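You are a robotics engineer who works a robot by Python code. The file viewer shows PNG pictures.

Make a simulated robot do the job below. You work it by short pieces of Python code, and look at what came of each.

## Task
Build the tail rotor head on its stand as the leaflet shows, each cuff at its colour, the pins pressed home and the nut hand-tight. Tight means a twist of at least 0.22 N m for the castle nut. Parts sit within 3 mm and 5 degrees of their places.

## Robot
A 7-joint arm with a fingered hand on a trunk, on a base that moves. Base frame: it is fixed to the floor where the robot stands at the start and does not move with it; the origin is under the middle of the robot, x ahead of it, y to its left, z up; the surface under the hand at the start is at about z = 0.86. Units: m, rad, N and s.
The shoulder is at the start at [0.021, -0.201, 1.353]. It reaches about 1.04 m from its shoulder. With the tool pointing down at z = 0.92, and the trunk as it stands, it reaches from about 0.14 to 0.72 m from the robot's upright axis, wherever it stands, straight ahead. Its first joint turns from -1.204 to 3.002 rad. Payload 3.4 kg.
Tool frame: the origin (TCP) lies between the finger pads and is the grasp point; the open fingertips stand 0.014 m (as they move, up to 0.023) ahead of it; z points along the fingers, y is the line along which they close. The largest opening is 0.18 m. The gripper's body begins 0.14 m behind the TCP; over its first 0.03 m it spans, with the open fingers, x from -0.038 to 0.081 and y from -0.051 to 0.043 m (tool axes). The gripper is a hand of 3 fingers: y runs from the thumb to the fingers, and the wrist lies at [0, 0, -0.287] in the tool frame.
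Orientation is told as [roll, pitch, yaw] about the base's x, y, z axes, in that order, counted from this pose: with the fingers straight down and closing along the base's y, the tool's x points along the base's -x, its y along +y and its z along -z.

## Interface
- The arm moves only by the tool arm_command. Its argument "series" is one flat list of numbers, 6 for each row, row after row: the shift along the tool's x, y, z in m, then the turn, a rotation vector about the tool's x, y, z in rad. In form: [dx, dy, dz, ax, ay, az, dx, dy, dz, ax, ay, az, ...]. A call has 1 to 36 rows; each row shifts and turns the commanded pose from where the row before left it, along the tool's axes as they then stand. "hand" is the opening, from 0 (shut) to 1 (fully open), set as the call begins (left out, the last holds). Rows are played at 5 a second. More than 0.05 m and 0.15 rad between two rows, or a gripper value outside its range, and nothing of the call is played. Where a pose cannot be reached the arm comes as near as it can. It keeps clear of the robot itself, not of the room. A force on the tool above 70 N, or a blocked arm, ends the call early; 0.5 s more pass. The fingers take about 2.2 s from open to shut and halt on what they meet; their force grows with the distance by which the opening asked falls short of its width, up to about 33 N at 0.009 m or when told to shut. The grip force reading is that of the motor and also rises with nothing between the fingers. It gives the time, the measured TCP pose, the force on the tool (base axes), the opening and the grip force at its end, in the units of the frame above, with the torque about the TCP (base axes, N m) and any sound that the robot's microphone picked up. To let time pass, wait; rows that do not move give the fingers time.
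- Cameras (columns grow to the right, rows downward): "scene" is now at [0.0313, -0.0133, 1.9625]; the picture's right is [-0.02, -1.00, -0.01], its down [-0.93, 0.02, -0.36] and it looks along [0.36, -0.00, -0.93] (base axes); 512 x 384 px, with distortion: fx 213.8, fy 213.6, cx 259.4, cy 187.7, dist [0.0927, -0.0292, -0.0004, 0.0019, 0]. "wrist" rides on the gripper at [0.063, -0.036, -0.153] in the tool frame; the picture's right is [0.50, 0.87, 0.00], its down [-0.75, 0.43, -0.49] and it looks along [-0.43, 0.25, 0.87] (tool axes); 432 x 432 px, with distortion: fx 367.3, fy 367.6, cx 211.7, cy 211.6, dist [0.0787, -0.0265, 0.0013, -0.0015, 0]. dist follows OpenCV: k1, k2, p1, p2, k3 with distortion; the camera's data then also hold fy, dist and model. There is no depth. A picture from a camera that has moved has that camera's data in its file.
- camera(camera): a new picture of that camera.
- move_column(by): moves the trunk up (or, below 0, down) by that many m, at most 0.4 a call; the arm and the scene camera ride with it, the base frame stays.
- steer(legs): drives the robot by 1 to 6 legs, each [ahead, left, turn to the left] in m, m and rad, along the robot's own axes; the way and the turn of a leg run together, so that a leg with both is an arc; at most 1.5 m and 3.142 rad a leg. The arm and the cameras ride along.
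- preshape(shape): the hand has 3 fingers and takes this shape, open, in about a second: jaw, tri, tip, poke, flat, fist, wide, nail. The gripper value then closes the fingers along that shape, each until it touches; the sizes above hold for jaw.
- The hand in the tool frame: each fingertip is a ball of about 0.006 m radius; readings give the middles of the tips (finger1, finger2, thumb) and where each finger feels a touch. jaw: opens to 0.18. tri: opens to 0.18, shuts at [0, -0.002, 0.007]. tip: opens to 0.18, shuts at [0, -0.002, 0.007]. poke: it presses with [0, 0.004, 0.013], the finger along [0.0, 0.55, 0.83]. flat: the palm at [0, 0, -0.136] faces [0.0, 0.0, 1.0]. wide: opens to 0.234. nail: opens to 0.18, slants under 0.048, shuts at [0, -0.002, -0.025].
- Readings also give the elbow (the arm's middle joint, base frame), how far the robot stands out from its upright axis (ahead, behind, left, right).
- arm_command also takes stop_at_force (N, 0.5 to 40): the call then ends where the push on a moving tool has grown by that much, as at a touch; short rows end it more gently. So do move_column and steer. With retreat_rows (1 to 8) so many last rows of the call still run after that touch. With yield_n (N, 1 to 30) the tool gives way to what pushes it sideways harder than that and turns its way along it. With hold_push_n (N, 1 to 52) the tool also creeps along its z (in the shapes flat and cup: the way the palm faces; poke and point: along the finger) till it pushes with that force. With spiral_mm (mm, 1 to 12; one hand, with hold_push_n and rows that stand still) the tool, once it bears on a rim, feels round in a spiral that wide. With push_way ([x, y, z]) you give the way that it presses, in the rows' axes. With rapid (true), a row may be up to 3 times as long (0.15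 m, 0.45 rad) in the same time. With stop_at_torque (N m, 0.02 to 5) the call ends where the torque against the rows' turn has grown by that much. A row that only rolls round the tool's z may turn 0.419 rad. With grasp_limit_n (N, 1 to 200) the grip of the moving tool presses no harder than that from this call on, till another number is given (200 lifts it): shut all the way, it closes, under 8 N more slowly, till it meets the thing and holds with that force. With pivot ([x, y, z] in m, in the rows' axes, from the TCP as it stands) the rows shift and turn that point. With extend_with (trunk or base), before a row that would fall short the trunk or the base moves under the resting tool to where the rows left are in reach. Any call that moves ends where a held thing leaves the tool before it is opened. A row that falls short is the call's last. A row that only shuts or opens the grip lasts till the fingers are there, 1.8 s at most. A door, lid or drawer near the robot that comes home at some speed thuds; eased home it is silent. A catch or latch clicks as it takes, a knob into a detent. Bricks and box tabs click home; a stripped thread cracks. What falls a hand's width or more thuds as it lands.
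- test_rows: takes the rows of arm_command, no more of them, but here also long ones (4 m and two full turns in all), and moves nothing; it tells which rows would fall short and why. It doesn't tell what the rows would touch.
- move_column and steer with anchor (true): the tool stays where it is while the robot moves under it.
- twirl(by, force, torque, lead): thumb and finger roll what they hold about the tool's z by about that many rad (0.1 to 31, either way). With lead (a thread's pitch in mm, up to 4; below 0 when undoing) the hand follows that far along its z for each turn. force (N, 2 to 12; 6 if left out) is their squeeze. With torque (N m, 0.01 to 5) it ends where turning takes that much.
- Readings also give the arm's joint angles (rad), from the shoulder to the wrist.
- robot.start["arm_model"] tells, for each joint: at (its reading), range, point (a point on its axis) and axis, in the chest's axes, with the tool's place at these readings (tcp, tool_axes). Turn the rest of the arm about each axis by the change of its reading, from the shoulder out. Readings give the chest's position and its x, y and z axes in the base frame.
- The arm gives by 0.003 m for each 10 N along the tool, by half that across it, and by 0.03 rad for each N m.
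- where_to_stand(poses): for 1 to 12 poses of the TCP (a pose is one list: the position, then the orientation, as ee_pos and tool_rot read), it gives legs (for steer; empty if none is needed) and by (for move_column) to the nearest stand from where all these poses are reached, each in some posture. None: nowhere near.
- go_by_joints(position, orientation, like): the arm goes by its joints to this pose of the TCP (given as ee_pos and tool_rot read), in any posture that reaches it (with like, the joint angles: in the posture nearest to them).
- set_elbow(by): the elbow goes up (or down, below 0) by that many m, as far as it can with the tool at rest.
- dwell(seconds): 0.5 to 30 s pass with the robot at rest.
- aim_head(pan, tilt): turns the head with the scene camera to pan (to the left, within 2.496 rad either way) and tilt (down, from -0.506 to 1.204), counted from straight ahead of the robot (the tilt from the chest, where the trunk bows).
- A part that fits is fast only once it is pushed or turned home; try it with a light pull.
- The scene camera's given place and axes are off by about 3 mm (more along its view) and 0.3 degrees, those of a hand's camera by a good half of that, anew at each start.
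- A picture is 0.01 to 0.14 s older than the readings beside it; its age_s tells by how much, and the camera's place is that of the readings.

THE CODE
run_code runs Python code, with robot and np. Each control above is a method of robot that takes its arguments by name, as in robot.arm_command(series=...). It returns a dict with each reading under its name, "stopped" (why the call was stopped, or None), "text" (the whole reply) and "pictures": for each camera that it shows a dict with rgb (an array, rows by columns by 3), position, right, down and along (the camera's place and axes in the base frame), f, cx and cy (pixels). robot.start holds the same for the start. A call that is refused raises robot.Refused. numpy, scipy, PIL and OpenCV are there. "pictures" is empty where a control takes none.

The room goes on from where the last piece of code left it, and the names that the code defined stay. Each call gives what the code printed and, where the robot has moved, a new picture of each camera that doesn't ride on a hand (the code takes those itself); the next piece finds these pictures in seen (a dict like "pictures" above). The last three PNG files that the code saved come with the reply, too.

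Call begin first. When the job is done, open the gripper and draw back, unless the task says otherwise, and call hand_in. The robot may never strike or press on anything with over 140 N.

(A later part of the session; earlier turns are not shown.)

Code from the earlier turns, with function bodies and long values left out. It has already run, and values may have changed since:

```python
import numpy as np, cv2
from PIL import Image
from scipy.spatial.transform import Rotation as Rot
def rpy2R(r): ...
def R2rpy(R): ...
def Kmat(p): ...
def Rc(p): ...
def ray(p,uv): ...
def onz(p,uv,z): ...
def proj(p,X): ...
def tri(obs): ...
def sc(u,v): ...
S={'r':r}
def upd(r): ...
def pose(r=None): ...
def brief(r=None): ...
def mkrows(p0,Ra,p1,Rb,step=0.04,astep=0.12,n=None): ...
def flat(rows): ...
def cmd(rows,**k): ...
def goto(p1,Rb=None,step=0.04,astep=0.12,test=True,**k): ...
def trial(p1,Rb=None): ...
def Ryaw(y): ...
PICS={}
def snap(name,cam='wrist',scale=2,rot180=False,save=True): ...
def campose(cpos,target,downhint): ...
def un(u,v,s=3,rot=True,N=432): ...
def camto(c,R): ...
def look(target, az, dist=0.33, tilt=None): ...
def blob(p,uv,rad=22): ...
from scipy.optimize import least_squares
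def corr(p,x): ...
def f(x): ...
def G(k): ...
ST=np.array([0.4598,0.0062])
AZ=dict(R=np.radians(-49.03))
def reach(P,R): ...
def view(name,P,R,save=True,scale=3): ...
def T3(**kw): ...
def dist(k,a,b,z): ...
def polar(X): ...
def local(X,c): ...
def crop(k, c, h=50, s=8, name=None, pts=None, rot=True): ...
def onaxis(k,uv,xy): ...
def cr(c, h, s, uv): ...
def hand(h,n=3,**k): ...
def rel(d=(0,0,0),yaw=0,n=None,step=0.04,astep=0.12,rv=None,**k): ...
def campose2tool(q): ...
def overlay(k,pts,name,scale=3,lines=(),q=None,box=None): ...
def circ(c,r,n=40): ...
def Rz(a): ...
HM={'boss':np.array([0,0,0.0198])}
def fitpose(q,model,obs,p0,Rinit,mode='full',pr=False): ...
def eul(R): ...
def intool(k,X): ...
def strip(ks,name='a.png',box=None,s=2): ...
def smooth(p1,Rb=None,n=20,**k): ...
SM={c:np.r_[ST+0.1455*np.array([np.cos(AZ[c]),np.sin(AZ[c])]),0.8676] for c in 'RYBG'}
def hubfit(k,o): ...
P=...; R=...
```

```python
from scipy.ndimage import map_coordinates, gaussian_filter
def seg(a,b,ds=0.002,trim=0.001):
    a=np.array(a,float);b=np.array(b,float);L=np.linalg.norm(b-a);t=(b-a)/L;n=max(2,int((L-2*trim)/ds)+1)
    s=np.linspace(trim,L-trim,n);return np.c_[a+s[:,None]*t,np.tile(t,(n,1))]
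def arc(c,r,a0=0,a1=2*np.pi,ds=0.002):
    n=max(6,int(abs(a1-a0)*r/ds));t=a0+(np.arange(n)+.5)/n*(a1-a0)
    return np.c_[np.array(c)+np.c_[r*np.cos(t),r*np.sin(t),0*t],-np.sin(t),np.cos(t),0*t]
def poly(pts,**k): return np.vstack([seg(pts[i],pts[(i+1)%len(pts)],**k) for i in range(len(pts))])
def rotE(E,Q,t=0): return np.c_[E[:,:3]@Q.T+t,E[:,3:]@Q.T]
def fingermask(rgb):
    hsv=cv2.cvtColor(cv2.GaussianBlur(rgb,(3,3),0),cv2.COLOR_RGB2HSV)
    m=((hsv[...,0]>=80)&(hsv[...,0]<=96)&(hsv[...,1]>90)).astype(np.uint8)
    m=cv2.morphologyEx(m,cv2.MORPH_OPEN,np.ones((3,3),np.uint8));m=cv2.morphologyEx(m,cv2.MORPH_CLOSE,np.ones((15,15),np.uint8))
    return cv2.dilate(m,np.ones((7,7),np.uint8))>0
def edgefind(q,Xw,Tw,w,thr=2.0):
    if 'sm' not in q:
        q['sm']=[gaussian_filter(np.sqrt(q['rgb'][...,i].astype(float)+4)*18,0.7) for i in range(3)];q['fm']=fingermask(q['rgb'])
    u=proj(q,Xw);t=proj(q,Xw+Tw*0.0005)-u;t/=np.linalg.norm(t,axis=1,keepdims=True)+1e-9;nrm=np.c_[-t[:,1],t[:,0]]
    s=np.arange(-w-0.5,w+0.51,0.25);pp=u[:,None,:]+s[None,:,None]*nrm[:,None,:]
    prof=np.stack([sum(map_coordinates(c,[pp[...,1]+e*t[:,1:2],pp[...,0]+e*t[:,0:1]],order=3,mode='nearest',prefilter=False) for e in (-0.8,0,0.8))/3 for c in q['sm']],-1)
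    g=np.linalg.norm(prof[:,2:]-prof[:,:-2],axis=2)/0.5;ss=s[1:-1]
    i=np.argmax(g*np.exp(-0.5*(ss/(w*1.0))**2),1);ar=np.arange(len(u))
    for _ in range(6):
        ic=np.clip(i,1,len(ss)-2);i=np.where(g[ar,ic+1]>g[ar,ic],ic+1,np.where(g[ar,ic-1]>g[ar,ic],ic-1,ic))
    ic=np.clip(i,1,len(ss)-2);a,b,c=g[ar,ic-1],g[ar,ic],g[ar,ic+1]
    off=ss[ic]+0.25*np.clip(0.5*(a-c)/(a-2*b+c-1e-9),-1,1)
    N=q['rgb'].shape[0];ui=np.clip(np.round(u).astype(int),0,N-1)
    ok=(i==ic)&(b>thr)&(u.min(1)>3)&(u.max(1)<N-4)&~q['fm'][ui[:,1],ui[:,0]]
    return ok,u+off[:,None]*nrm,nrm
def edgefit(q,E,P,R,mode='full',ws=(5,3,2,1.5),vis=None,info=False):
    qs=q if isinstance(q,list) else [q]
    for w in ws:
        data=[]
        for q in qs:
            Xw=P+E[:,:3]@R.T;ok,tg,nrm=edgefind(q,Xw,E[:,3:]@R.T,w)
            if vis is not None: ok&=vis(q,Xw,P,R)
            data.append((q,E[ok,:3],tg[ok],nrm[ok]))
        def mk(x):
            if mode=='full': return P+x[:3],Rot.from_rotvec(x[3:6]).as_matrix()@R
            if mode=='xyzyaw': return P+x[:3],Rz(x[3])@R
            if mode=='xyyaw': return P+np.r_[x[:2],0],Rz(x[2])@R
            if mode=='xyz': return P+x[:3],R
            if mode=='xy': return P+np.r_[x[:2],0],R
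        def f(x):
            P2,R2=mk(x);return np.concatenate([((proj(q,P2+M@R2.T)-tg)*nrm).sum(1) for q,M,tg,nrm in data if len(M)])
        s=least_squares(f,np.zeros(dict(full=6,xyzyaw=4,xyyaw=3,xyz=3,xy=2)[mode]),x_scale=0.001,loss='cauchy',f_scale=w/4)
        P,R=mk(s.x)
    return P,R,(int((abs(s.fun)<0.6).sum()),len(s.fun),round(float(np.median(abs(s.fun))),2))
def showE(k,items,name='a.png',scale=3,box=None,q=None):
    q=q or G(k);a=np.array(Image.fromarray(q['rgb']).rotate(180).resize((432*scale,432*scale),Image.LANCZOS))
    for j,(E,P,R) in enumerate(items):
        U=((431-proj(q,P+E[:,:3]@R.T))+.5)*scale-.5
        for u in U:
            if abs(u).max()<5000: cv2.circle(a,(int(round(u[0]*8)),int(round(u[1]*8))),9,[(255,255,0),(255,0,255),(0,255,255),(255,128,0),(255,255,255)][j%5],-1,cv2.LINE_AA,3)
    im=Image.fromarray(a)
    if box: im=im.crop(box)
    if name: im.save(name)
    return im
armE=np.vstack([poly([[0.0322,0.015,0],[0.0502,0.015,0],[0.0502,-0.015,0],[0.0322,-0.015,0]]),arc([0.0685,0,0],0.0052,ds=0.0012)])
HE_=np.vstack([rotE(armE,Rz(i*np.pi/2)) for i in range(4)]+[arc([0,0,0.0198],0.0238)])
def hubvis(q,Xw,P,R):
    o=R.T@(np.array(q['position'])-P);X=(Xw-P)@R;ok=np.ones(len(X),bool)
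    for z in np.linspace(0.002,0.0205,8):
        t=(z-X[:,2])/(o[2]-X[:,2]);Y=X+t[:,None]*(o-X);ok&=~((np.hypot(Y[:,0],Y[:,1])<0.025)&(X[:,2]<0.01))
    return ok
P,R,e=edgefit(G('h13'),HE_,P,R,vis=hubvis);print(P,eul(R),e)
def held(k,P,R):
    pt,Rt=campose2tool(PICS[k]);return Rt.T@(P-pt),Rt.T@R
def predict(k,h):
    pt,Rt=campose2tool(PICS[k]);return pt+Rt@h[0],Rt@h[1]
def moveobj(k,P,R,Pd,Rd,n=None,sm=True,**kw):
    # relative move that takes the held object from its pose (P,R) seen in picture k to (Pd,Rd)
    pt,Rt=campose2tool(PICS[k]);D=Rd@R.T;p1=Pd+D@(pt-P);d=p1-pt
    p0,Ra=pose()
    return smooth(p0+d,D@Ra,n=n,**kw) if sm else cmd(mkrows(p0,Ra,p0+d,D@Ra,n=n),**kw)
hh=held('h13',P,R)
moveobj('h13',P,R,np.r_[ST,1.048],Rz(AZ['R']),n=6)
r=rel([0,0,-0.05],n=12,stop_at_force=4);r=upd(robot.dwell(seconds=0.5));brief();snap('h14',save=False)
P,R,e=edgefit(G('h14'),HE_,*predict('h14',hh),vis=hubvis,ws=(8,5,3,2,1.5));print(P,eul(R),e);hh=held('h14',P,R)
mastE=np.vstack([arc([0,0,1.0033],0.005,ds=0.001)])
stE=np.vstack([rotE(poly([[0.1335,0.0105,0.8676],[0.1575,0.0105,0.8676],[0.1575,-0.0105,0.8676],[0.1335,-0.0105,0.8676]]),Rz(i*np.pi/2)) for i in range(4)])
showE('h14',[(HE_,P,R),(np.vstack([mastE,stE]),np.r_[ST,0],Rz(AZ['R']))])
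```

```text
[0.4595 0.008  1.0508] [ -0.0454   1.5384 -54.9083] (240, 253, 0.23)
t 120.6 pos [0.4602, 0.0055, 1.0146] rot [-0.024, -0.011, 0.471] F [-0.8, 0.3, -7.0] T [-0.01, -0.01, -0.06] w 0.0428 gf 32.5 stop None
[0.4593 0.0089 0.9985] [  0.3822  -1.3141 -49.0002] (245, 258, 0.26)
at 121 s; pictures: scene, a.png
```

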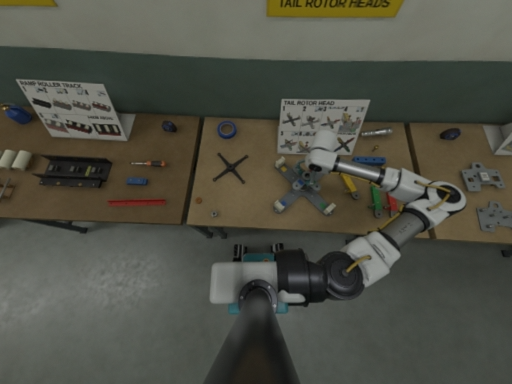

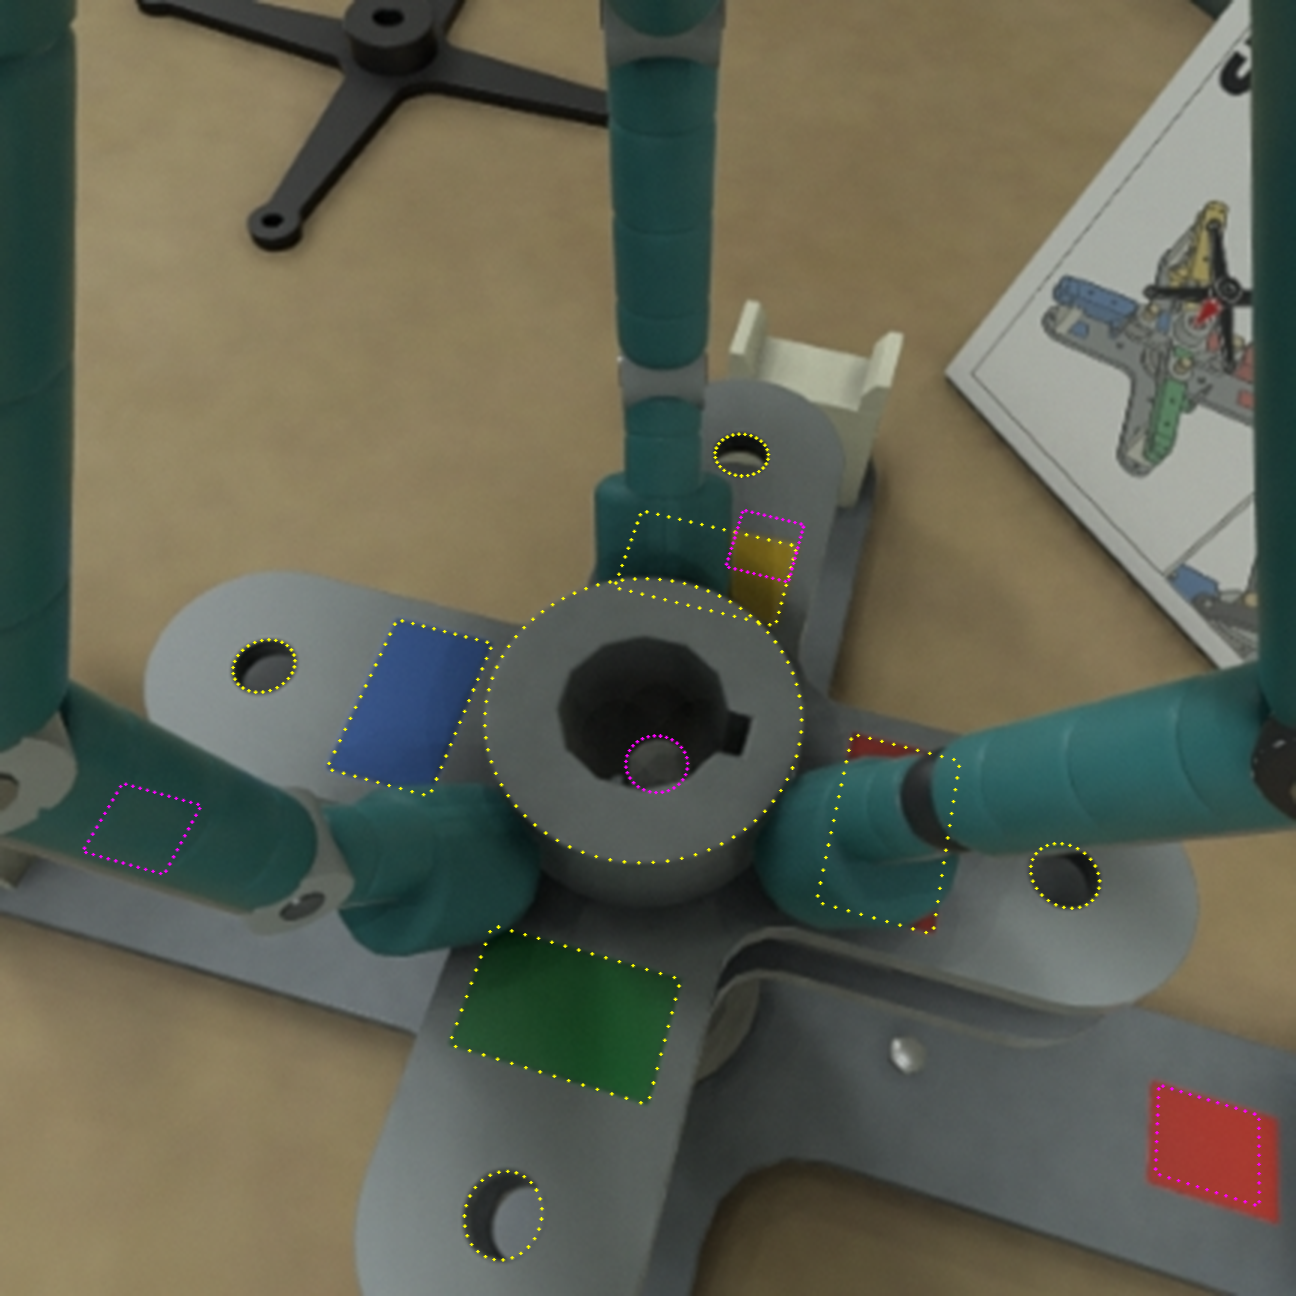

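```python
def remeasure(k,h,E,vis=None,ws=(8,5,3,2,1.5),mode='full',dw=0.5):
    if dw: upd(robot.dwell(seconds=dw))
    snap(k,save=False)
    P,R,e=edgefit(G(k),E,*predict(k,h),vis=vis,ws=ws,mode=mode);print(k,P,eul(R),e);return P,R,held(k,P,R)
Rd=Rz(AZ['R'])@Rot.from_euler('xyz',[0.2,-0.65,0],degrees=True).as_matrix()
moveobj('h14',P,R,np.r_[ST+[0.0005,-0.0003],0.994],Rd,n=5)
P,R,hh=remeasure('h15',hh,HE_,hubvis);brief()
showE('h15',[(HE_,P,R),(np.vstack([mastE,stE]),np.r_[ST,0],Rz(AZ['R']))],scale=4,box=(500,600,1300,1400))
```

```text
h15 [0.4602 0.0059 0.9943] [  0.3658  -0.7918 -48.5913] (240, 257, 0.26)
t 122.5 pos [0.4618, 0.0021, 1.0105] rot [-0.012, -0.007, 0.472] F [-0.3, 1.1, -8.4] T [-0.02, 0.02, -0.04] w 0.0431 gf 33.0 stop None
at 123 s; pictures: scene, a.png
```

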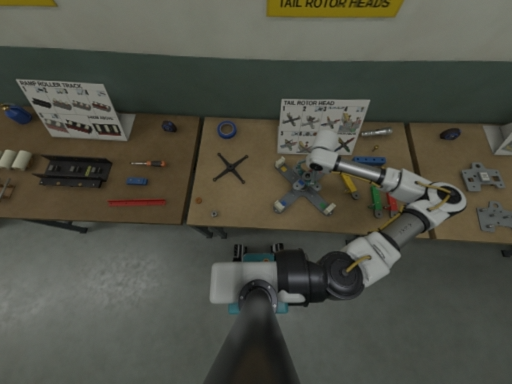

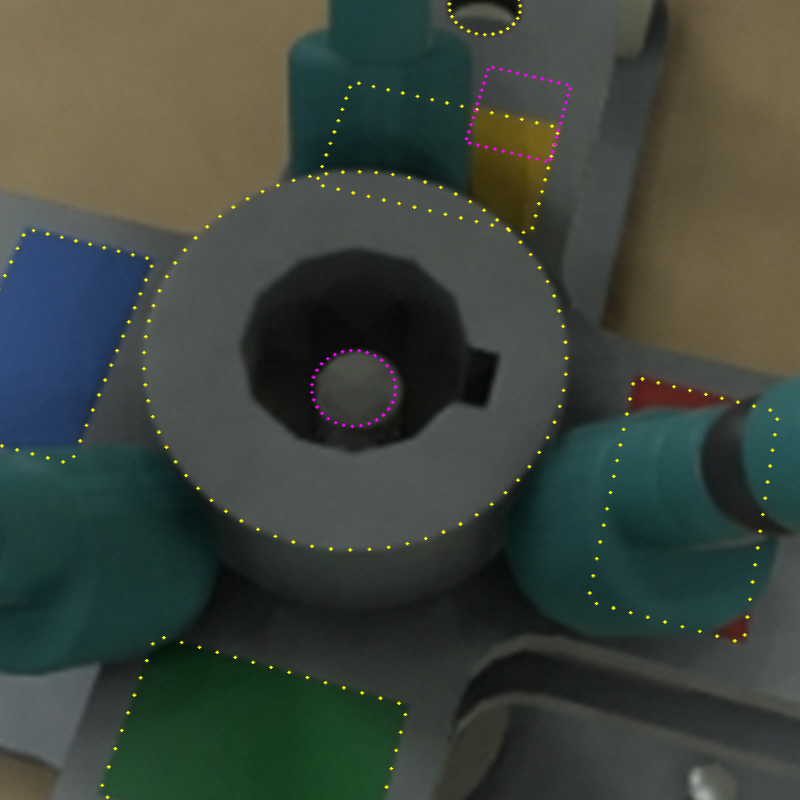

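```python
r=rel([0,0,-0.030],n=15,stop_at_force=5);brief()
P,R,hh=remeasure('h16',hh,HE_,hubvis);print(S['r'].get('mean force'))
```

```text
t 125.9 pos [0.4612, 0.0011, 0.9814] rot [-0.012, -0.005, 0.472] F [-1.2, -2.2, -5.7] T [-0.07, 0.03, 0.03] w 0.0427 gf 32.7 stop None
h16 [0.4597 0.0061 0.9643] [ -0.4541  -1.0513 -48.5626] (224, 251, 0.26)
[-1.81, -1.78, -5.82]
at 126 s; pictures: scene
```

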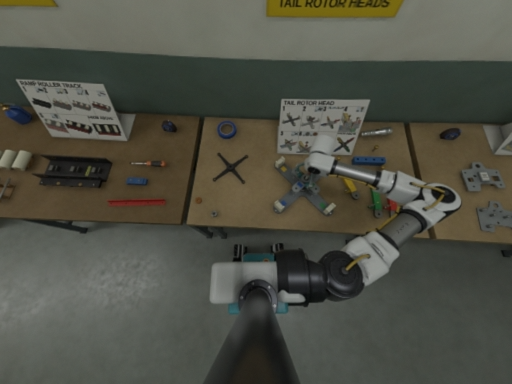

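```python
r=rel([-0.0008,-0.0008,-0.002],n=2)
r=rel([0,0,-0.033],n=16,stop_at_force=9);brief()
P,R,hh=remeasure('h17',hh,HE_,hubvis);print(S['r'].get('mean force'))
showE('h17',[(HE_,P,R),(np.vstack([mastE,stE]),np.r_[ST,0],Rz(AZ['R']))],scale=2)
```

```text
t 130.7 pos [0.4625, 0.0013, 0.9572] rot [-0.009, -0.007, 0.471] F [0.9, -0.4, -3.5] T [0.02, 0.02, 0.01] w 0.0432 gf 32.6 stop stopped in row 14: the force on the tool changed by as much as was asked; the commanded pose now lies on the row's line, as far along as the tool got
h17 [0.4596 0.0054 0.9409] [  0.0001  -0.404  -49.9489] (236, 264, 0.22)
[0.53, -0.72, -3.78]
at 131 s; pictures: scene, a.png
```

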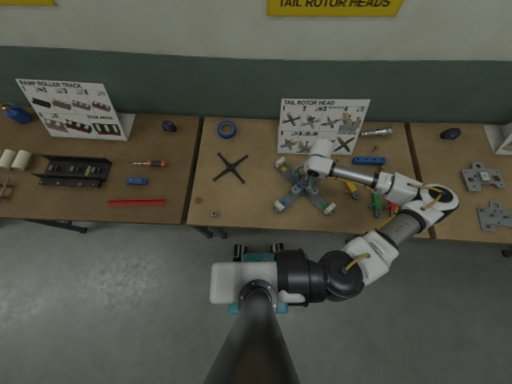

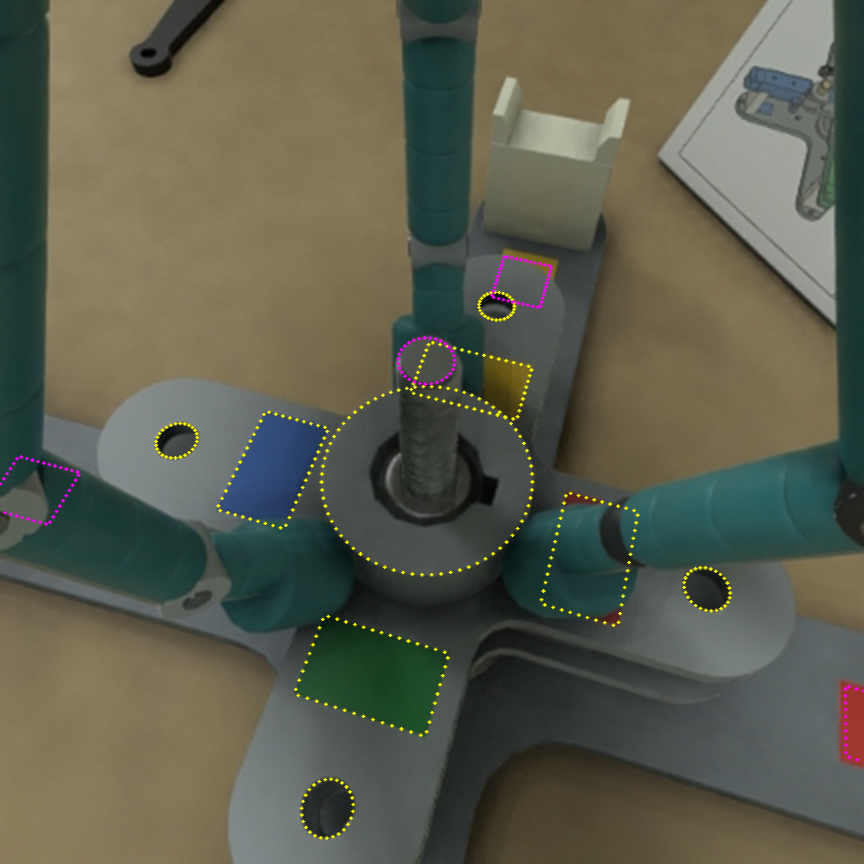

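```python
for i in range(4):
    r=rel([0,0,-0.0015],n=2);P,R,hh=remeasure('h18',hh,HE_,hubvis);print(S['r'].get('mean force'),S['r']['ee_pos'],S['r']['ft_torque'])
    if S['r']['mean force'][2]>5: break
```

```text
h18 [0.4598 0.0053 0.9407] [  0.0118   0.0641 -49.6285] (241, 265, 0.25)
[0.88, -0.89, -0.31] [0.4614, 0.0024, 0.9563] [0.04, 0.04, -0.01]
h18 [0.4592 0.0049 0.9401] [  0.0342   0.0377 -49.5875] (235, 262, 0.25)
[-0.2, -0.59, 3.2] [0.4613, 0.0013, 0.9551] [0.06, 0.03, 0.02]
h18 [0.4592 0.0049 0.9401] [  0.0432   0.0211 -49.6067] (237, 261, 0.25)
[-0.61, -2.42, 5.89] [0.4614, 0.0014, 0.955] [0.02, 0.08, -0.02]
at 136 s; pictures: scene
```

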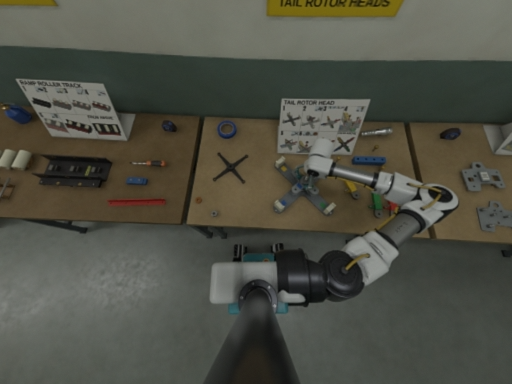

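```python
r=rel([0,-0.0003,0.002],n=2);r=rel(yaw=np.radians(0.7),n=3);P,R,hh=remeasure('h18',hh,HE_,hubvis);print(S['r'].get('mean force'),S['r']['ft_torque'])
hand(0.42,n=5);r=rel([0,0,0.10],n=6);hand(1.0)
C=np.r_[ST,0.92]
view('s5',*look(C,np.radians(41+45),0.33))
view('s6',*look(C,np.radians(-4),0.33))
for k in ['s5','s6']:
    P,R,e=edgefit(G(k),HE_,np.r_[ST,0.9401],Rz(AZ['R']),vis=hubvis);print(P,eul(R),e)
```

```text
h18 [0.4591 0.0051 0.9394] [  0.0388  -0.0128 -48.9302] (241, 263, 0.25)
[1.55, -2.17, 2.7] [0.07, 0.01, -0.03]
t 147.2 pos [0.4497, -0.0846, 1.054] rot [-0.001, 0.003, 0.981] F [0.2, -0.5, -0.1] T [0.0, -0.01, -0.04] w 0.1801 gf 0.1 stop None
would fall short: row 7 (row 7: joint 4 at its end (1 is at the shoulder); short by 0.006 m and 0.052 rad; another posture of the arm reaches the last pose; with extend_with the robot looks for a place from which the rows are in reach)
fingertips at the last pose, as now bent (base frame): [[0.327, 0.101, 1.044], [0.465, 0.007, 1.044], [0.315, -0.065, 1.043]]
[0.4598 0.0061 0.9384] [ -0.0578   0.1242 -48.2098] (332, 338, 0.12)
Traceback (most recent call last):
  File "code34", line 8, in <module>
    P,R,e=edgefit(G(k),HE_,np.r_[ST,0.9401],Rz(AZ['R']),vis=hubvis);print(P,eul(R),e)
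                  ~^^^
  File "code12", line 3, in G
    def G(k): return corr(PICS[k],HE)
                          ~~~~^^^
KeyError: 's6'
at 148 s; pictures: scene, s5.png
```

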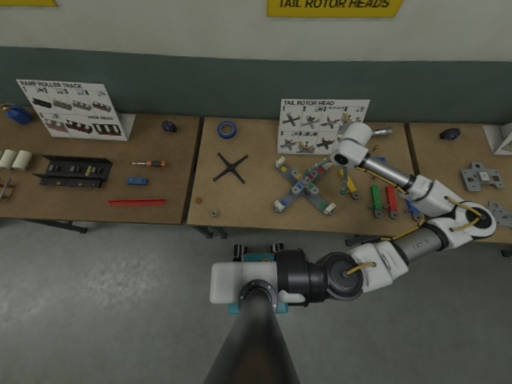

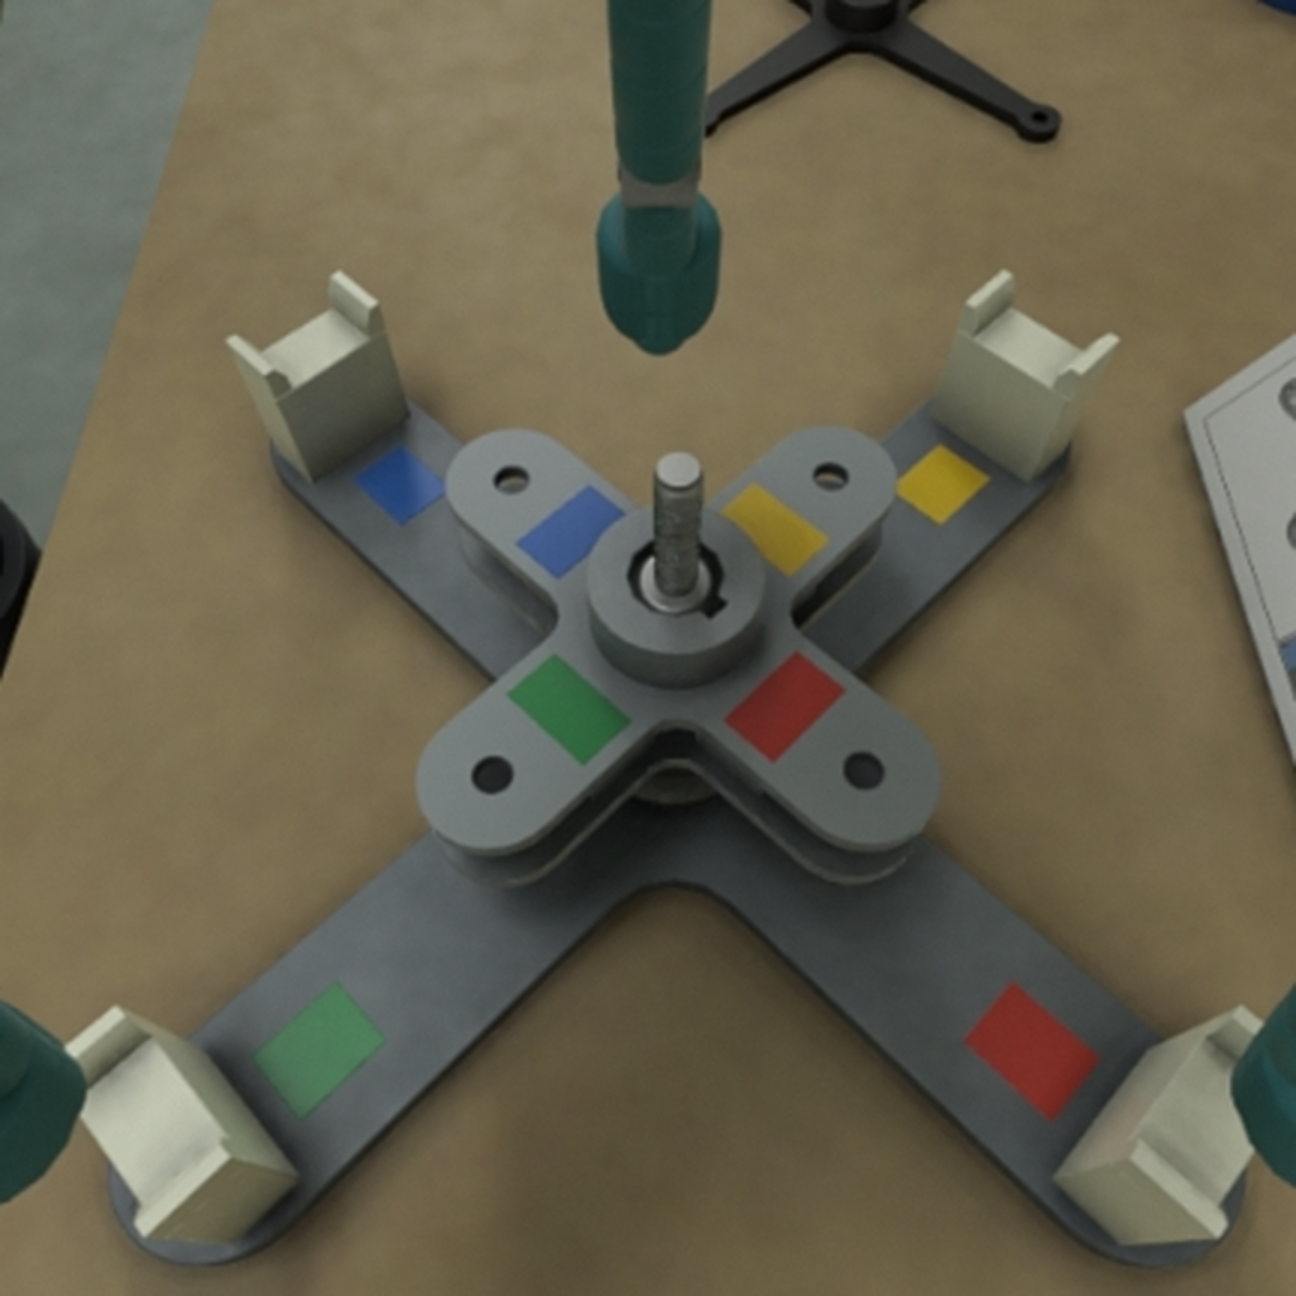

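```python
goto([0.47,-0.08,1.12],Ryaw(0.4))
r=upd(robot.steer(legs=[[0,-0.25,0]]));brief();print(r['robot x, y, heading'])
q=G('st1')
for uv in [(377,325),(429,283),(482,344),(432,388)]: print(local(onz(q,un(*uv),0.8676),'Y'))
for uv in [(1012,324),(1053,370),(990,426),(947,378)]: print(local(onz(q,un(*uv),0.8676),'R'))
```

```text
t 151.6 pos [0.4713, -0.3132, 1.1263] rot [-0.009, 0.003, 0.398] F [0.2, 0.6, 0.2] T [-0.06, 0.05, 0.01] w 0.1801 gf 0.0 stop None
[-0.0016, 0.0062, -0.005]
[0.1613 0.0127 0.8676]
[ 0.1605 -0.0115  0.8676]
[ 0.1316 -0.0117  0.8676]
[0.1314 0.0125 0.8676]
[0.1606 0.0114 0.8676]
[ 0.1609 -0.0107  0.8676]
[ 0.1312 -0.0113  0.8676]
[0.1308 0.012  0.8676]
at 152 s; pictures: scene
```

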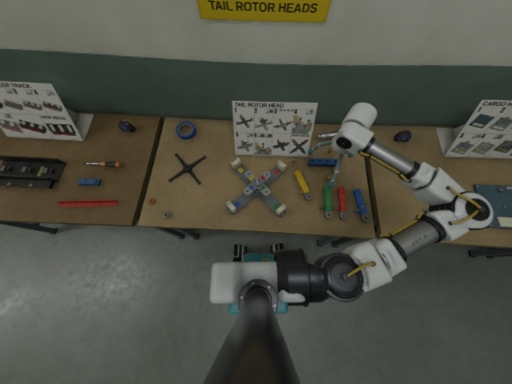

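```python
stE=np.vstack([rotE(poly([[0.1308,0.0118,0.8676],[0.1604,0.0118,0.8676],[0.1604,-0.0118,0.8676],[0.1308,-0.0118,0.8676]]),Rz(i*np.pi/2)) for i in range(4)])
for k in ['st0','st1','st2','st3','st4','s5']:
    P,R,e=edgefit(G(k),stE,np.r_[ST,0],Rz(AZ['R']),mode='xyzyaw');print(k,P,eul(R),e)
Cc=np.array([0.38,-0.39,0.87])
view('c0',*campose(Cc+[0.0,0,0.31],Cc,[1,0,0]))
view('c1',*look(Cc,-np.pi/2,0.31))
view('c2',*look(Cc,np.pi/2,0.31))
```

```text
st0 [0.4591 0.0057 0.0013] [  0.       0.     -49.0809] (194, 200, 0.25)
st1 [0.4601 0.007  0.0009] [  0.       0.     -49.0003] (148, 199, 0.37)
st2 [0.4599 0.006  0.0001] [  0.       0.     -49.0473] (173, 199, 0.33)
st3 [0.4603 0.0067 0.001 ] [  0.       0.     -48.9998] (200, 200, 0.26)
st4 [0.4595 0.0063 0.0009] [  0.      0.    -49.327] (169, 200, 0.21)
s5 [ 0.4599  0.0058 -0.0006] [  0.       0.     -49.0702] (167, 198, 0.35)
t 155.0 pos [0.3657, -0.4021, 1.0049] rot [-0.267, 0.445, -0.584] F [-0.1, 0.3, -0.4] T [-0.04, 0.03, 0.0] w 0.1801 gf 0.1 stop None
t 159.8 pos [0.3805, -0.3057, 0.9835] rot [-0.012, 0.002, -2.095] F [0.1, -0.6, -0.9] T [0.0, -0.02, 0.0] w 0.1801 gf 0.0 stop None
would fall short: row 9, 10, 11, 12, 13 (row 9: joint 6, 7 at its end (1 is at the shoulder); short by 0.011 m and 0.244 rad; another posture of the arm reaches the last pose; with extend_with the robot looks for a place from which the rows are in reach)
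fingertips at the last pose, as now bent (base frame): [[0.295, -0.52, 0.978], [0.378, -0.376, 0.978], [0.462, -0.519, 0.979]]
at 160 s; pictures: scene, c0.png, c1.png
```

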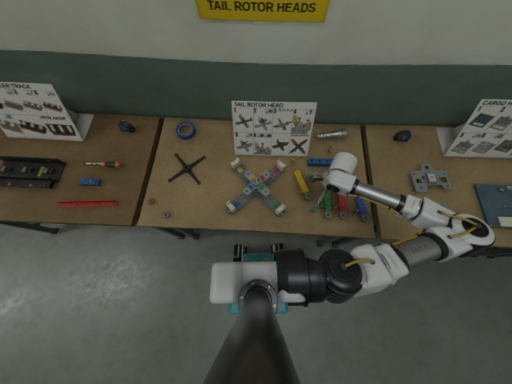

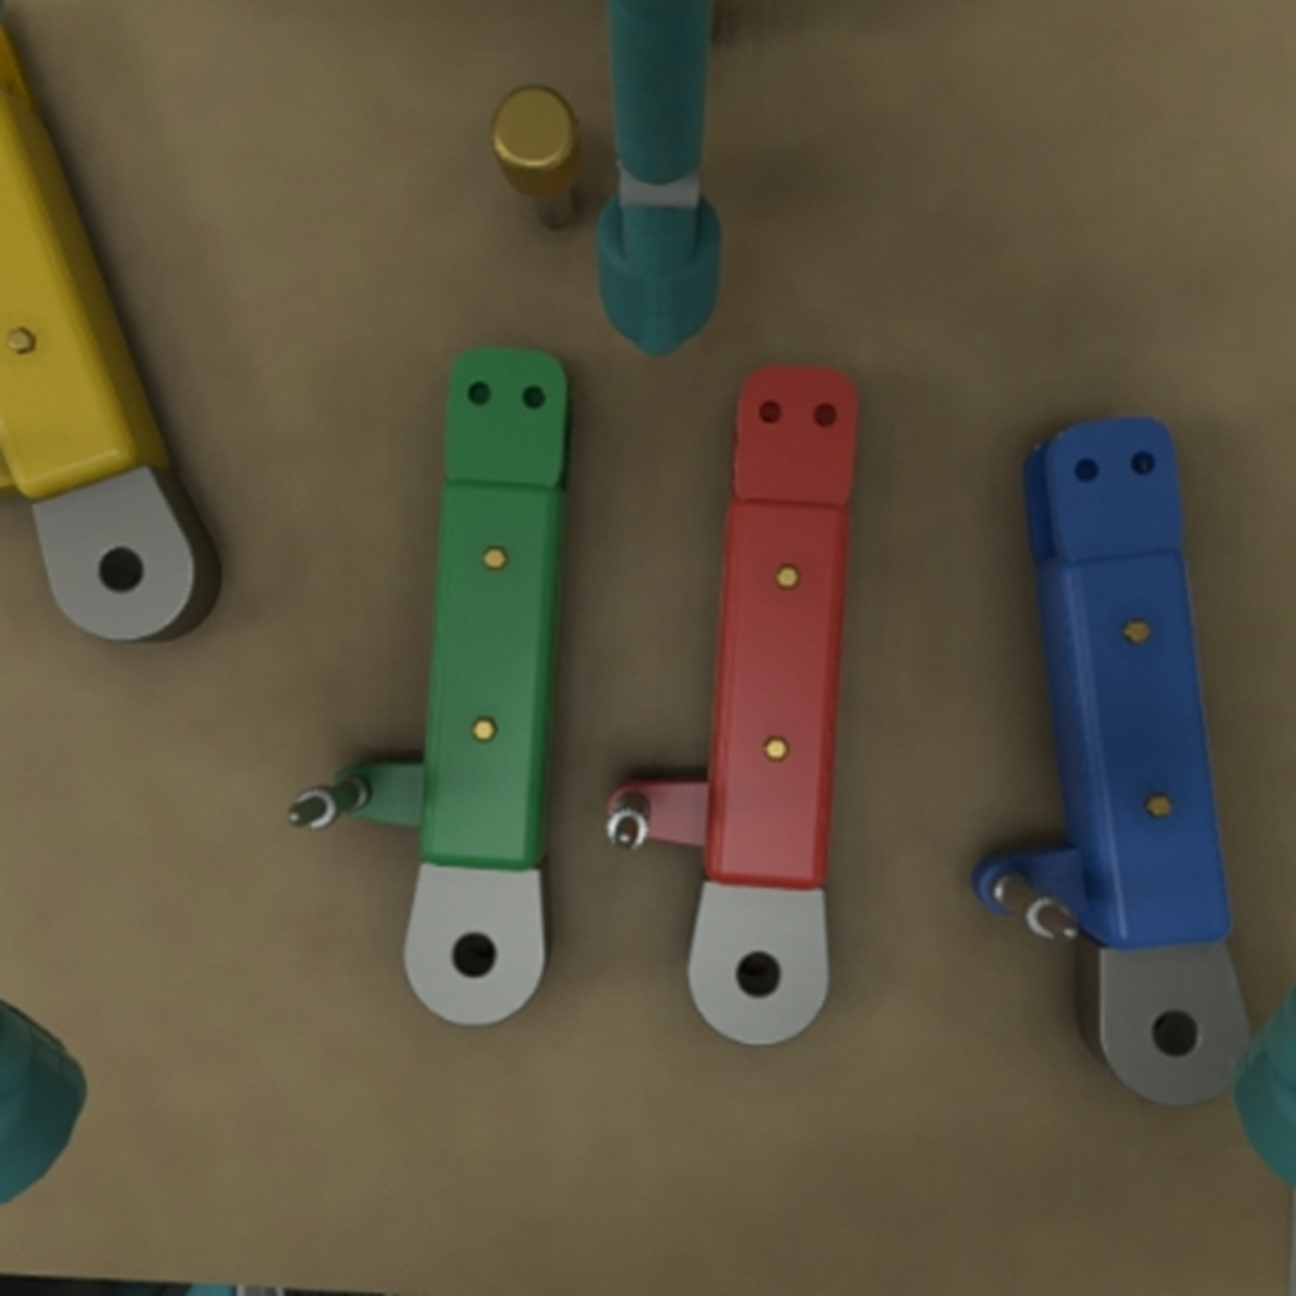

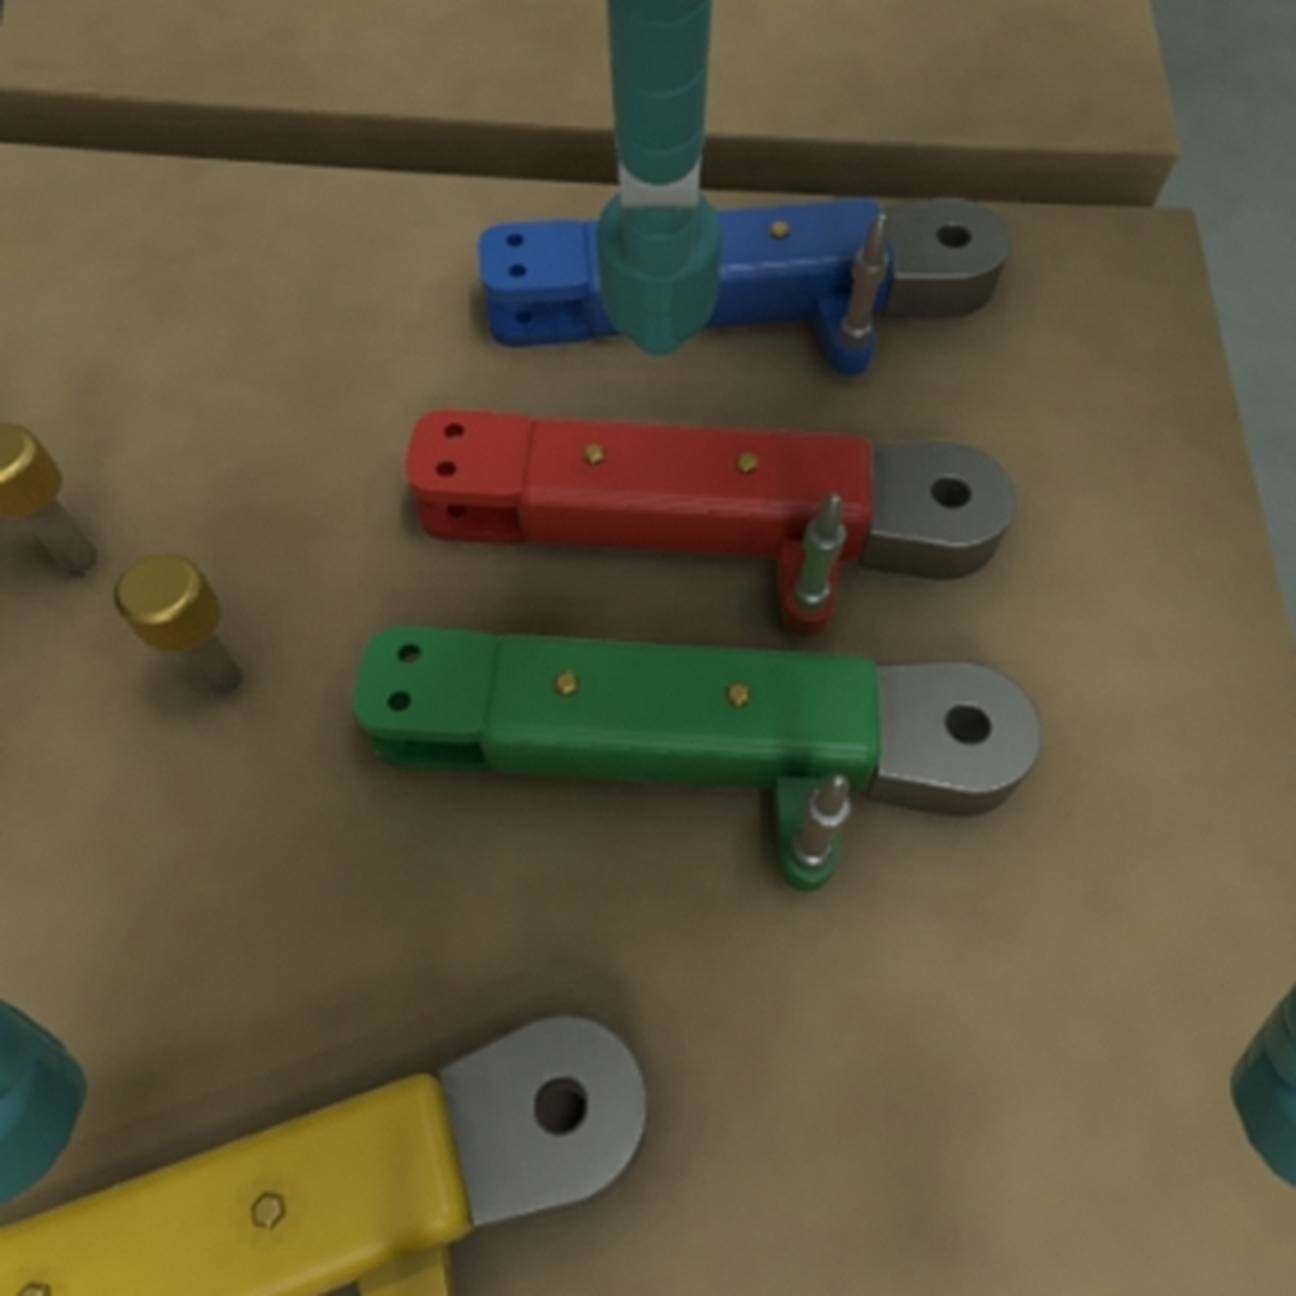

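```python
def curyaw(): return S['r']['tool_rot'][2]
def rowsyaw(p1,Rb,step=0.04,astep=0.12):
    # path that never turns through yaw = pi
    p0,Ra=pose();y0=R2rpy(Ra)[2];y1=R2rpy(Rb)[2]
    if abs(y1-y0)>2.5:
        pm=(p0+np.array(p1))/2;Rm=Ryaw((y0+y1)/2)
        return mkrows(p0,Ra,pm,Rm,step,astep)+mkrows(pm,Rm,p1,Rb,step,astep)
    return mkrows(p0,Ra,p1,Rb,step,astep)
def reach(P,R,quiet=False):
    t=robot.test_rows(series=flat(rowsyaw(P,R,0.08,0.25)))
    ok='every row is in reach' in t['text']
    if not ok and not quiet: print(t['text'])
    return ok
def goto(p1,Rb=None,step=0.04,astep=0.12,**k):
    if Rb is None: Rb=pose()[1]
    rows=rowsyaw(p1,Rb,step,astep)
    for i in range(0,len(rows),36):
        r=cmd(rows[i:i+36],**k)
        if r['stopped']: print('STOPPED',r['stopped']); break
    return r
rel([0,0,0.03])
view('c2',*look(Cc,np.pi/2,0.33));print(S['r']['joint angles'],S['r']['elbow'])
```

```text
t 167.2 pos [0.3783, -0.4819, 1.0015] rot [0.009, 0.001, 1.048] F [0.3, -0.4, 0.3] T [-0.02, -0.02, 0.0] w 0.1801 gf 0.0 stop None
[1.155, 1.627, -1.347, 2.183, 1.478, -1.407, -2.056] [0.032, -0.5763, 1.3559]
at 168 s; pictures: scene, c2.png
```

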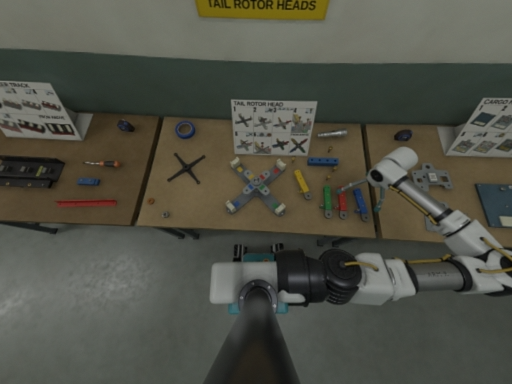

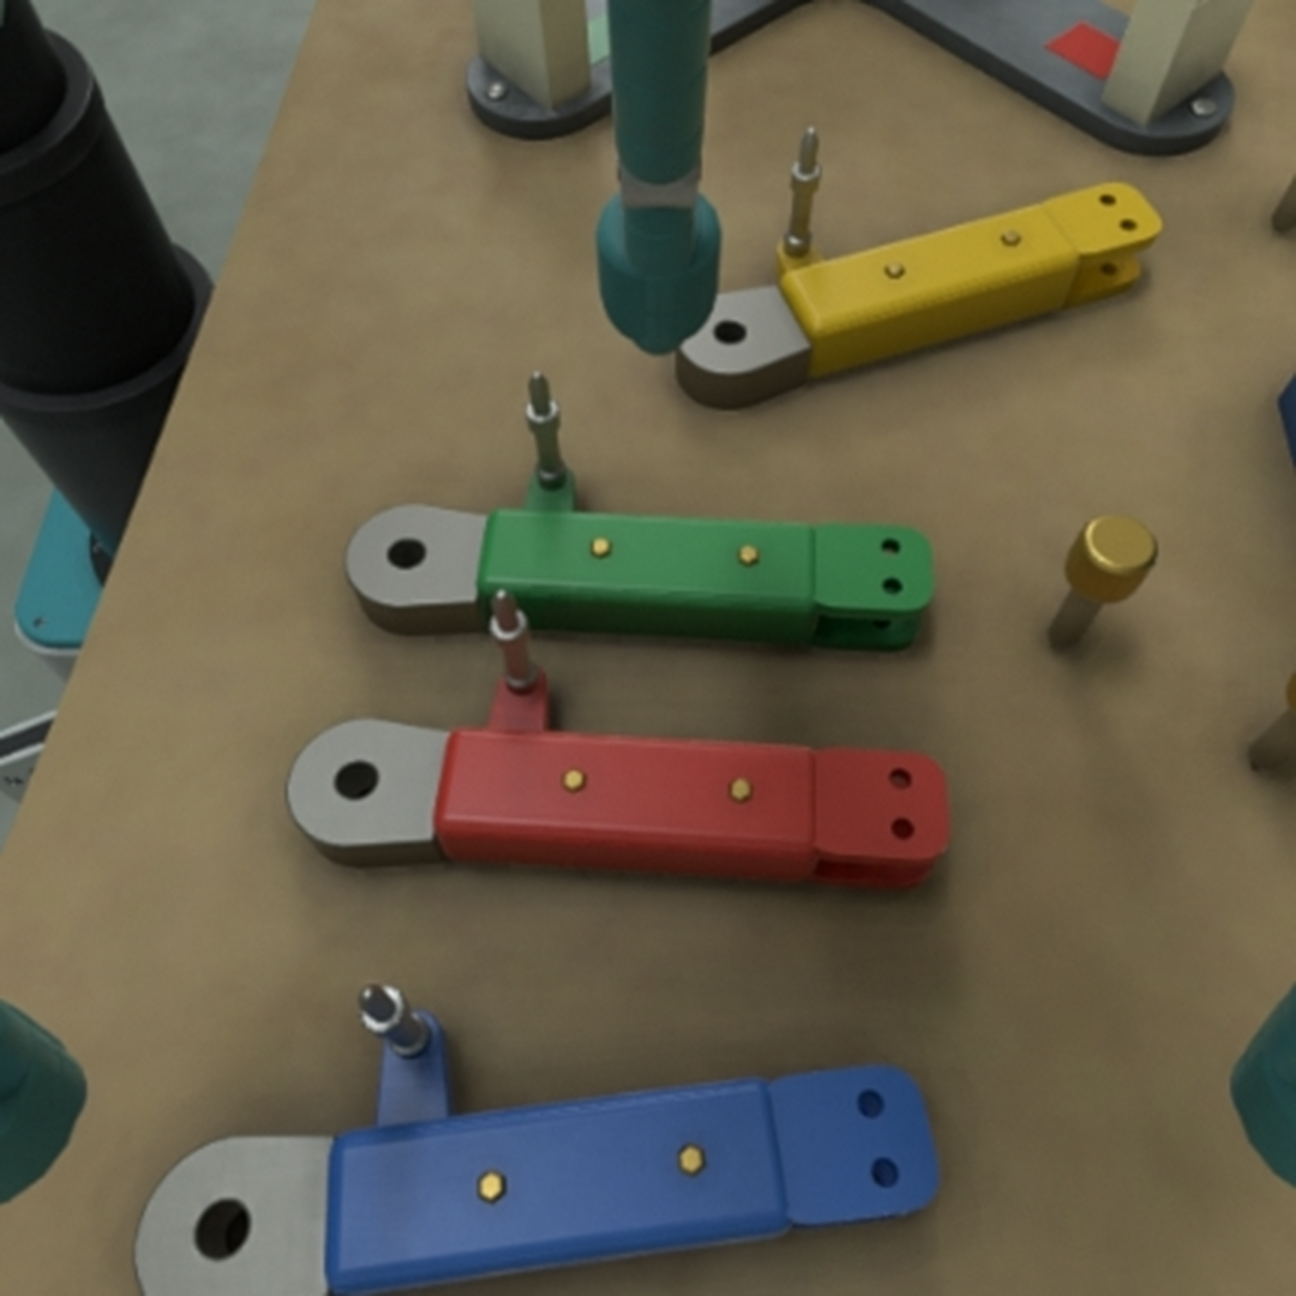

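```python
cf={'G':dict(eye=dict(c0=(474,955),c1=(968,723.5),c2=(406.5,553)),b1=dict(c0=(484,729),c1=(738,694),c2=(600.5,546.5)),b2=dict(c0=(495,558),c1=(566.5,683),c2=(748.5,554)),hl=dict(c0=(479,393),c1=(399,700),c2=(890.5,546)),hr=dict(c0=(533.5,397),c1=(408.5,653),c2=(892,585)),tip=dict(c0=(295,818),c1=(839,779),c2=(538,376)),col=dict(c0=(315,807),c1=(830,806),c2=(543,411))),
'R':dict(eye=dict(c0=(758.5,974),c1=(950.5,492.5),c2=(356.5,779.5)),b1=dict(c0=(776,748),c1=(747,462),c2=(574,779)),b2=dict(c0=(787,576.5),c1=(594,453),c2=(740.5,789)),hl=dict(c0=(770,411),c1=(446,468.5),c2=(900,778)),hr=dict(c0=(825,414.5),c1=(454,430.5),c2=(902.5,828)),tip=dict(c0=(625,838),c1=(835,497),c2=(502,595))),
'B':dict(eye=dict(c0=(1174.5,1033),c1=(953.5,236),c2=(222.5,1229)),b1=dict(c0=(1158.5,804),c1=(779,229),c2=(491,1185)),hl=dict(c0=(1086,470),c1=(517,270),c2=(870,1104)),hr=dict(c0=(1143,462),c1=(514.5,240),c2=(884.5,1172.5))),
'Y':dict(eye=dict(c0=(121,569),c1=(560.5,1105),c2=(730,332)),b1=dict(c0=(21,340),c1=(268,1210),c2=(895,270)))}
CP={}
for c,d in cf.items():
    CP[c]={}
    for n,o in d.items():
        X,res=T3(**o);CP[c][n]=X;print(c,n,X,res)
CPose={}
for c in 'GRB':
    d=(CP[c]['hl']+CP[c]['hr'])/2-CP[c]['eye'];a=np.arctan2(d[1],d[0]);CPose[c]=(CP[c]['eye'],Rz(a));print(c,np.degrees(a),{n:Rz(-a)@(X-CP[c]['eye']) for n,X in CP[c].items()})
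d=CP['Y']['b1']-CP['Y']['eye'];CPose['Y']=(CP['Y']['eye'],Rz(np.arctan2(d[1],d[0])));print(eul(CPose['Y'][1]))
P,R=CPose['G'];q=G('c0')
for nm,uv,dz in [('eyeL',(405,955),0),('eyeR',(545,958),0),('eyeEnd',(470,1024),0),('neckL',(421,864),0),('neckR',(540,871),0),('bodyL',(425,840),-0.002),('bodyR',(545,845),-0.002),('body2L',(443,490),-0.002),('body2R',(564,495),-0.002),('end',(510,348),0.001),('forkL',(448,420),0.001),('forkR',(566,425),0.001),('horn0',(423,764),-0.012),('horn1',(421,826),-0.012)]:
    print(nm,R.T@(onz(q,un(*uv),P[2]+dz)-P))
print('pin',T3(c0=(533,125),c1=(159,588),c2=(1120,545)),T3(c0=(554,213),c1=(222,680),c2=(1066,634)))
# eye bottom edge height
for k,uv,xy in [('c1',(960,813),(P+R@[0,0.0178,0])[:2]),('c2',(412,634),(P+R@[0,-0.0178,0])[:2])]: print(onaxis(k,un(*uv),xy))
```

```text
G eye [ 0.2985 -0.3579  0.8768] [[-0.2, 1.9], [-0.3, -0.1], [1.4, 0.3]]
G b1 [ 0.3587 -0.362   0.8853] [[-0.2, 1.9], [-0.4, -0.1], [1.3, 0.1]]
G b2 [ 0.4029 -0.3651  0.8852] [[-0.3, 2.0], [-0.5, -0.2], [1.3, 0.1]]
G hl [ 0.4456 -0.3611  0.8831] [[-0.5, 2.0], [-0.6, -0.3], [1.2, 0.2]]
G hr [ 0.4447 -0.375   0.883 ] [[-0.3, 2.1], [-0.7, -0.3], [1.2, 0.1]]
G tip [ 0.3411 -0.3248  0.9177] [[-0.6, 2.7], [-0.3, -0.2], [1.9, 0.4]]
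G col [ 0.3411 -0.3245  0.9028] [[-0.5, 2.0], [0.2, -0.2], [1.7, 0.4]]
R eye [ 0.2933 -0.4331  0.8766] [[-0.2, 1.8], [-0.2, -0.1], [1.6, 0.3]]
R b1 [ 0.3535 -0.4373  0.8854] [[-0.3, 1.8], [-0.2, -0.2], [1.6, 0.2]]
R b2 [ 0.3977 -0.4404  0.8854] [[-0.4, 1.9], [-0.4, -0.2], [1.4, 0.2]]
R hl [ 0.4404 -0.4363  0.8829] [[-0.5, 1.7], [-0.4, -0.3], [1.2, 0.2]]
R hr [ 0.4393 -0.4504  0.883 ] [[-0.4, 1.8], [-0.3, -0.2], [1.3, 0.1]]
R tip [ 0.3359 -0.4     0.9177] [[-0.6, 2.3], [-0.2, -0.3], [1.9, 0.5]]
B eye [ 0.2793 -0.5402  0.8767] [[-0.4, 1.8], [-0.1, -0.3], [1.9, 0.4]]
B b1 [ 0.3393 -0.5332  0.8858] [[-0.4, 1.6], [-0.2, -0.2], [1.6, 0.3]]
B hl [ 0.4243 -0.5166  0.8832] [[-0.7, 1.8], [-0.5, -0.3], [1.3, 0.3]]
B hr [ 0.426  -0.5306  0.8831] [[-0.4, 1.7], [-0.4, -0.2], [1.4, 0.2]]
Y eye [ 0.4008 -0.2655  0.8765] [[-0.2, 2.0], [-0.6, -0.2], [1.1, 0.1]]
Y b1 [ 0.4581 -0.2456  0.8845] [[-0.4, 2.1], [-0.6, -0.4], [1.2, 0.1]]
G -3.9556553459234163 {'eye': array([0., 0., 0.]), 'b1': array([0.0604, 0.0001, 0.0085]), 'b2': array([0.1046, 0.    , 0.0085]), 'hl': array([0.147 , 0.007 , 0.0063]), 'hr': array([ 0.147 , -0.007 ,  0.0062]), 'tip': array([0.0402, 0.036 , 0.0409]), 'col': array([0.0402, 0.0363, 0.026 ])}
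R -4.006143502127491 {'eye': array([0., 0., 0.]), 'b1': array([ 0.0603, -0.    ,  0.0088]), 'b2': array([0.1046, 0.    , 0.0088]), 'hl': array([0.147 , 0.0071, 0.0063]), 'hr': array([ 0.1469, -0.0071,  0.0064]), 'tip': array([0.0402, 0.0361, 0.0411])}
B 6.4859150736851765 {'eye': array([0., 0., 0.]), 'b1': array([0.0605, 0.0002, 0.0091]), 'hl': array([0.1467, 0.007 , 0.0065]), 'hr': array([ 0.1468, -0.007 ,  0.0065])}
[ 0.      0.     19.1194]
eyeL [-0.0026  0.0183  0.    ]
eyeR [-0.0011 -0.0187  0.    ]
eyeEnd [-0.0195 -0.0001  0.    ]
neckL [0.0215 0.0158 0.    ]
neckR [ 0.0217 -0.0158  0.    ]
bodyL [ 0.0275  0.0156 -0.002 ]
bodyR [ 0.0283 -0.0165 -0.002 ]
body2L [ 0.121   0.0169 -0.002 ]
body2R [ 0.1219 -0.0155 -0.002 ]
end [0.1589 0.0008 0.001 ]
forkL [0.139 0.016 0.001]
forkR [ 0.1398 -0.0151  0.001 ]
horn0 [ 0.0466  0.0197 -0.012 ]
horn1 [ 0.0295  0.0191 -0.012 ]
pin (array([ 0.5008, -0.3789,  0.9075]), [[-0.9, 1.2], [0.1, -0.5], [1.1, 0.3]]) (array([ 0.5007, -0.3786,  0.8605]), [[-0.6, 2.5], [-0.8, -0.5], [1.5, 0.2]])
[ 0.2992 -0.3397  0.86  ]
[ 0.2991 -0.3749  0.8563]
at 168 s; pictures: none, as the robot has not moved
```

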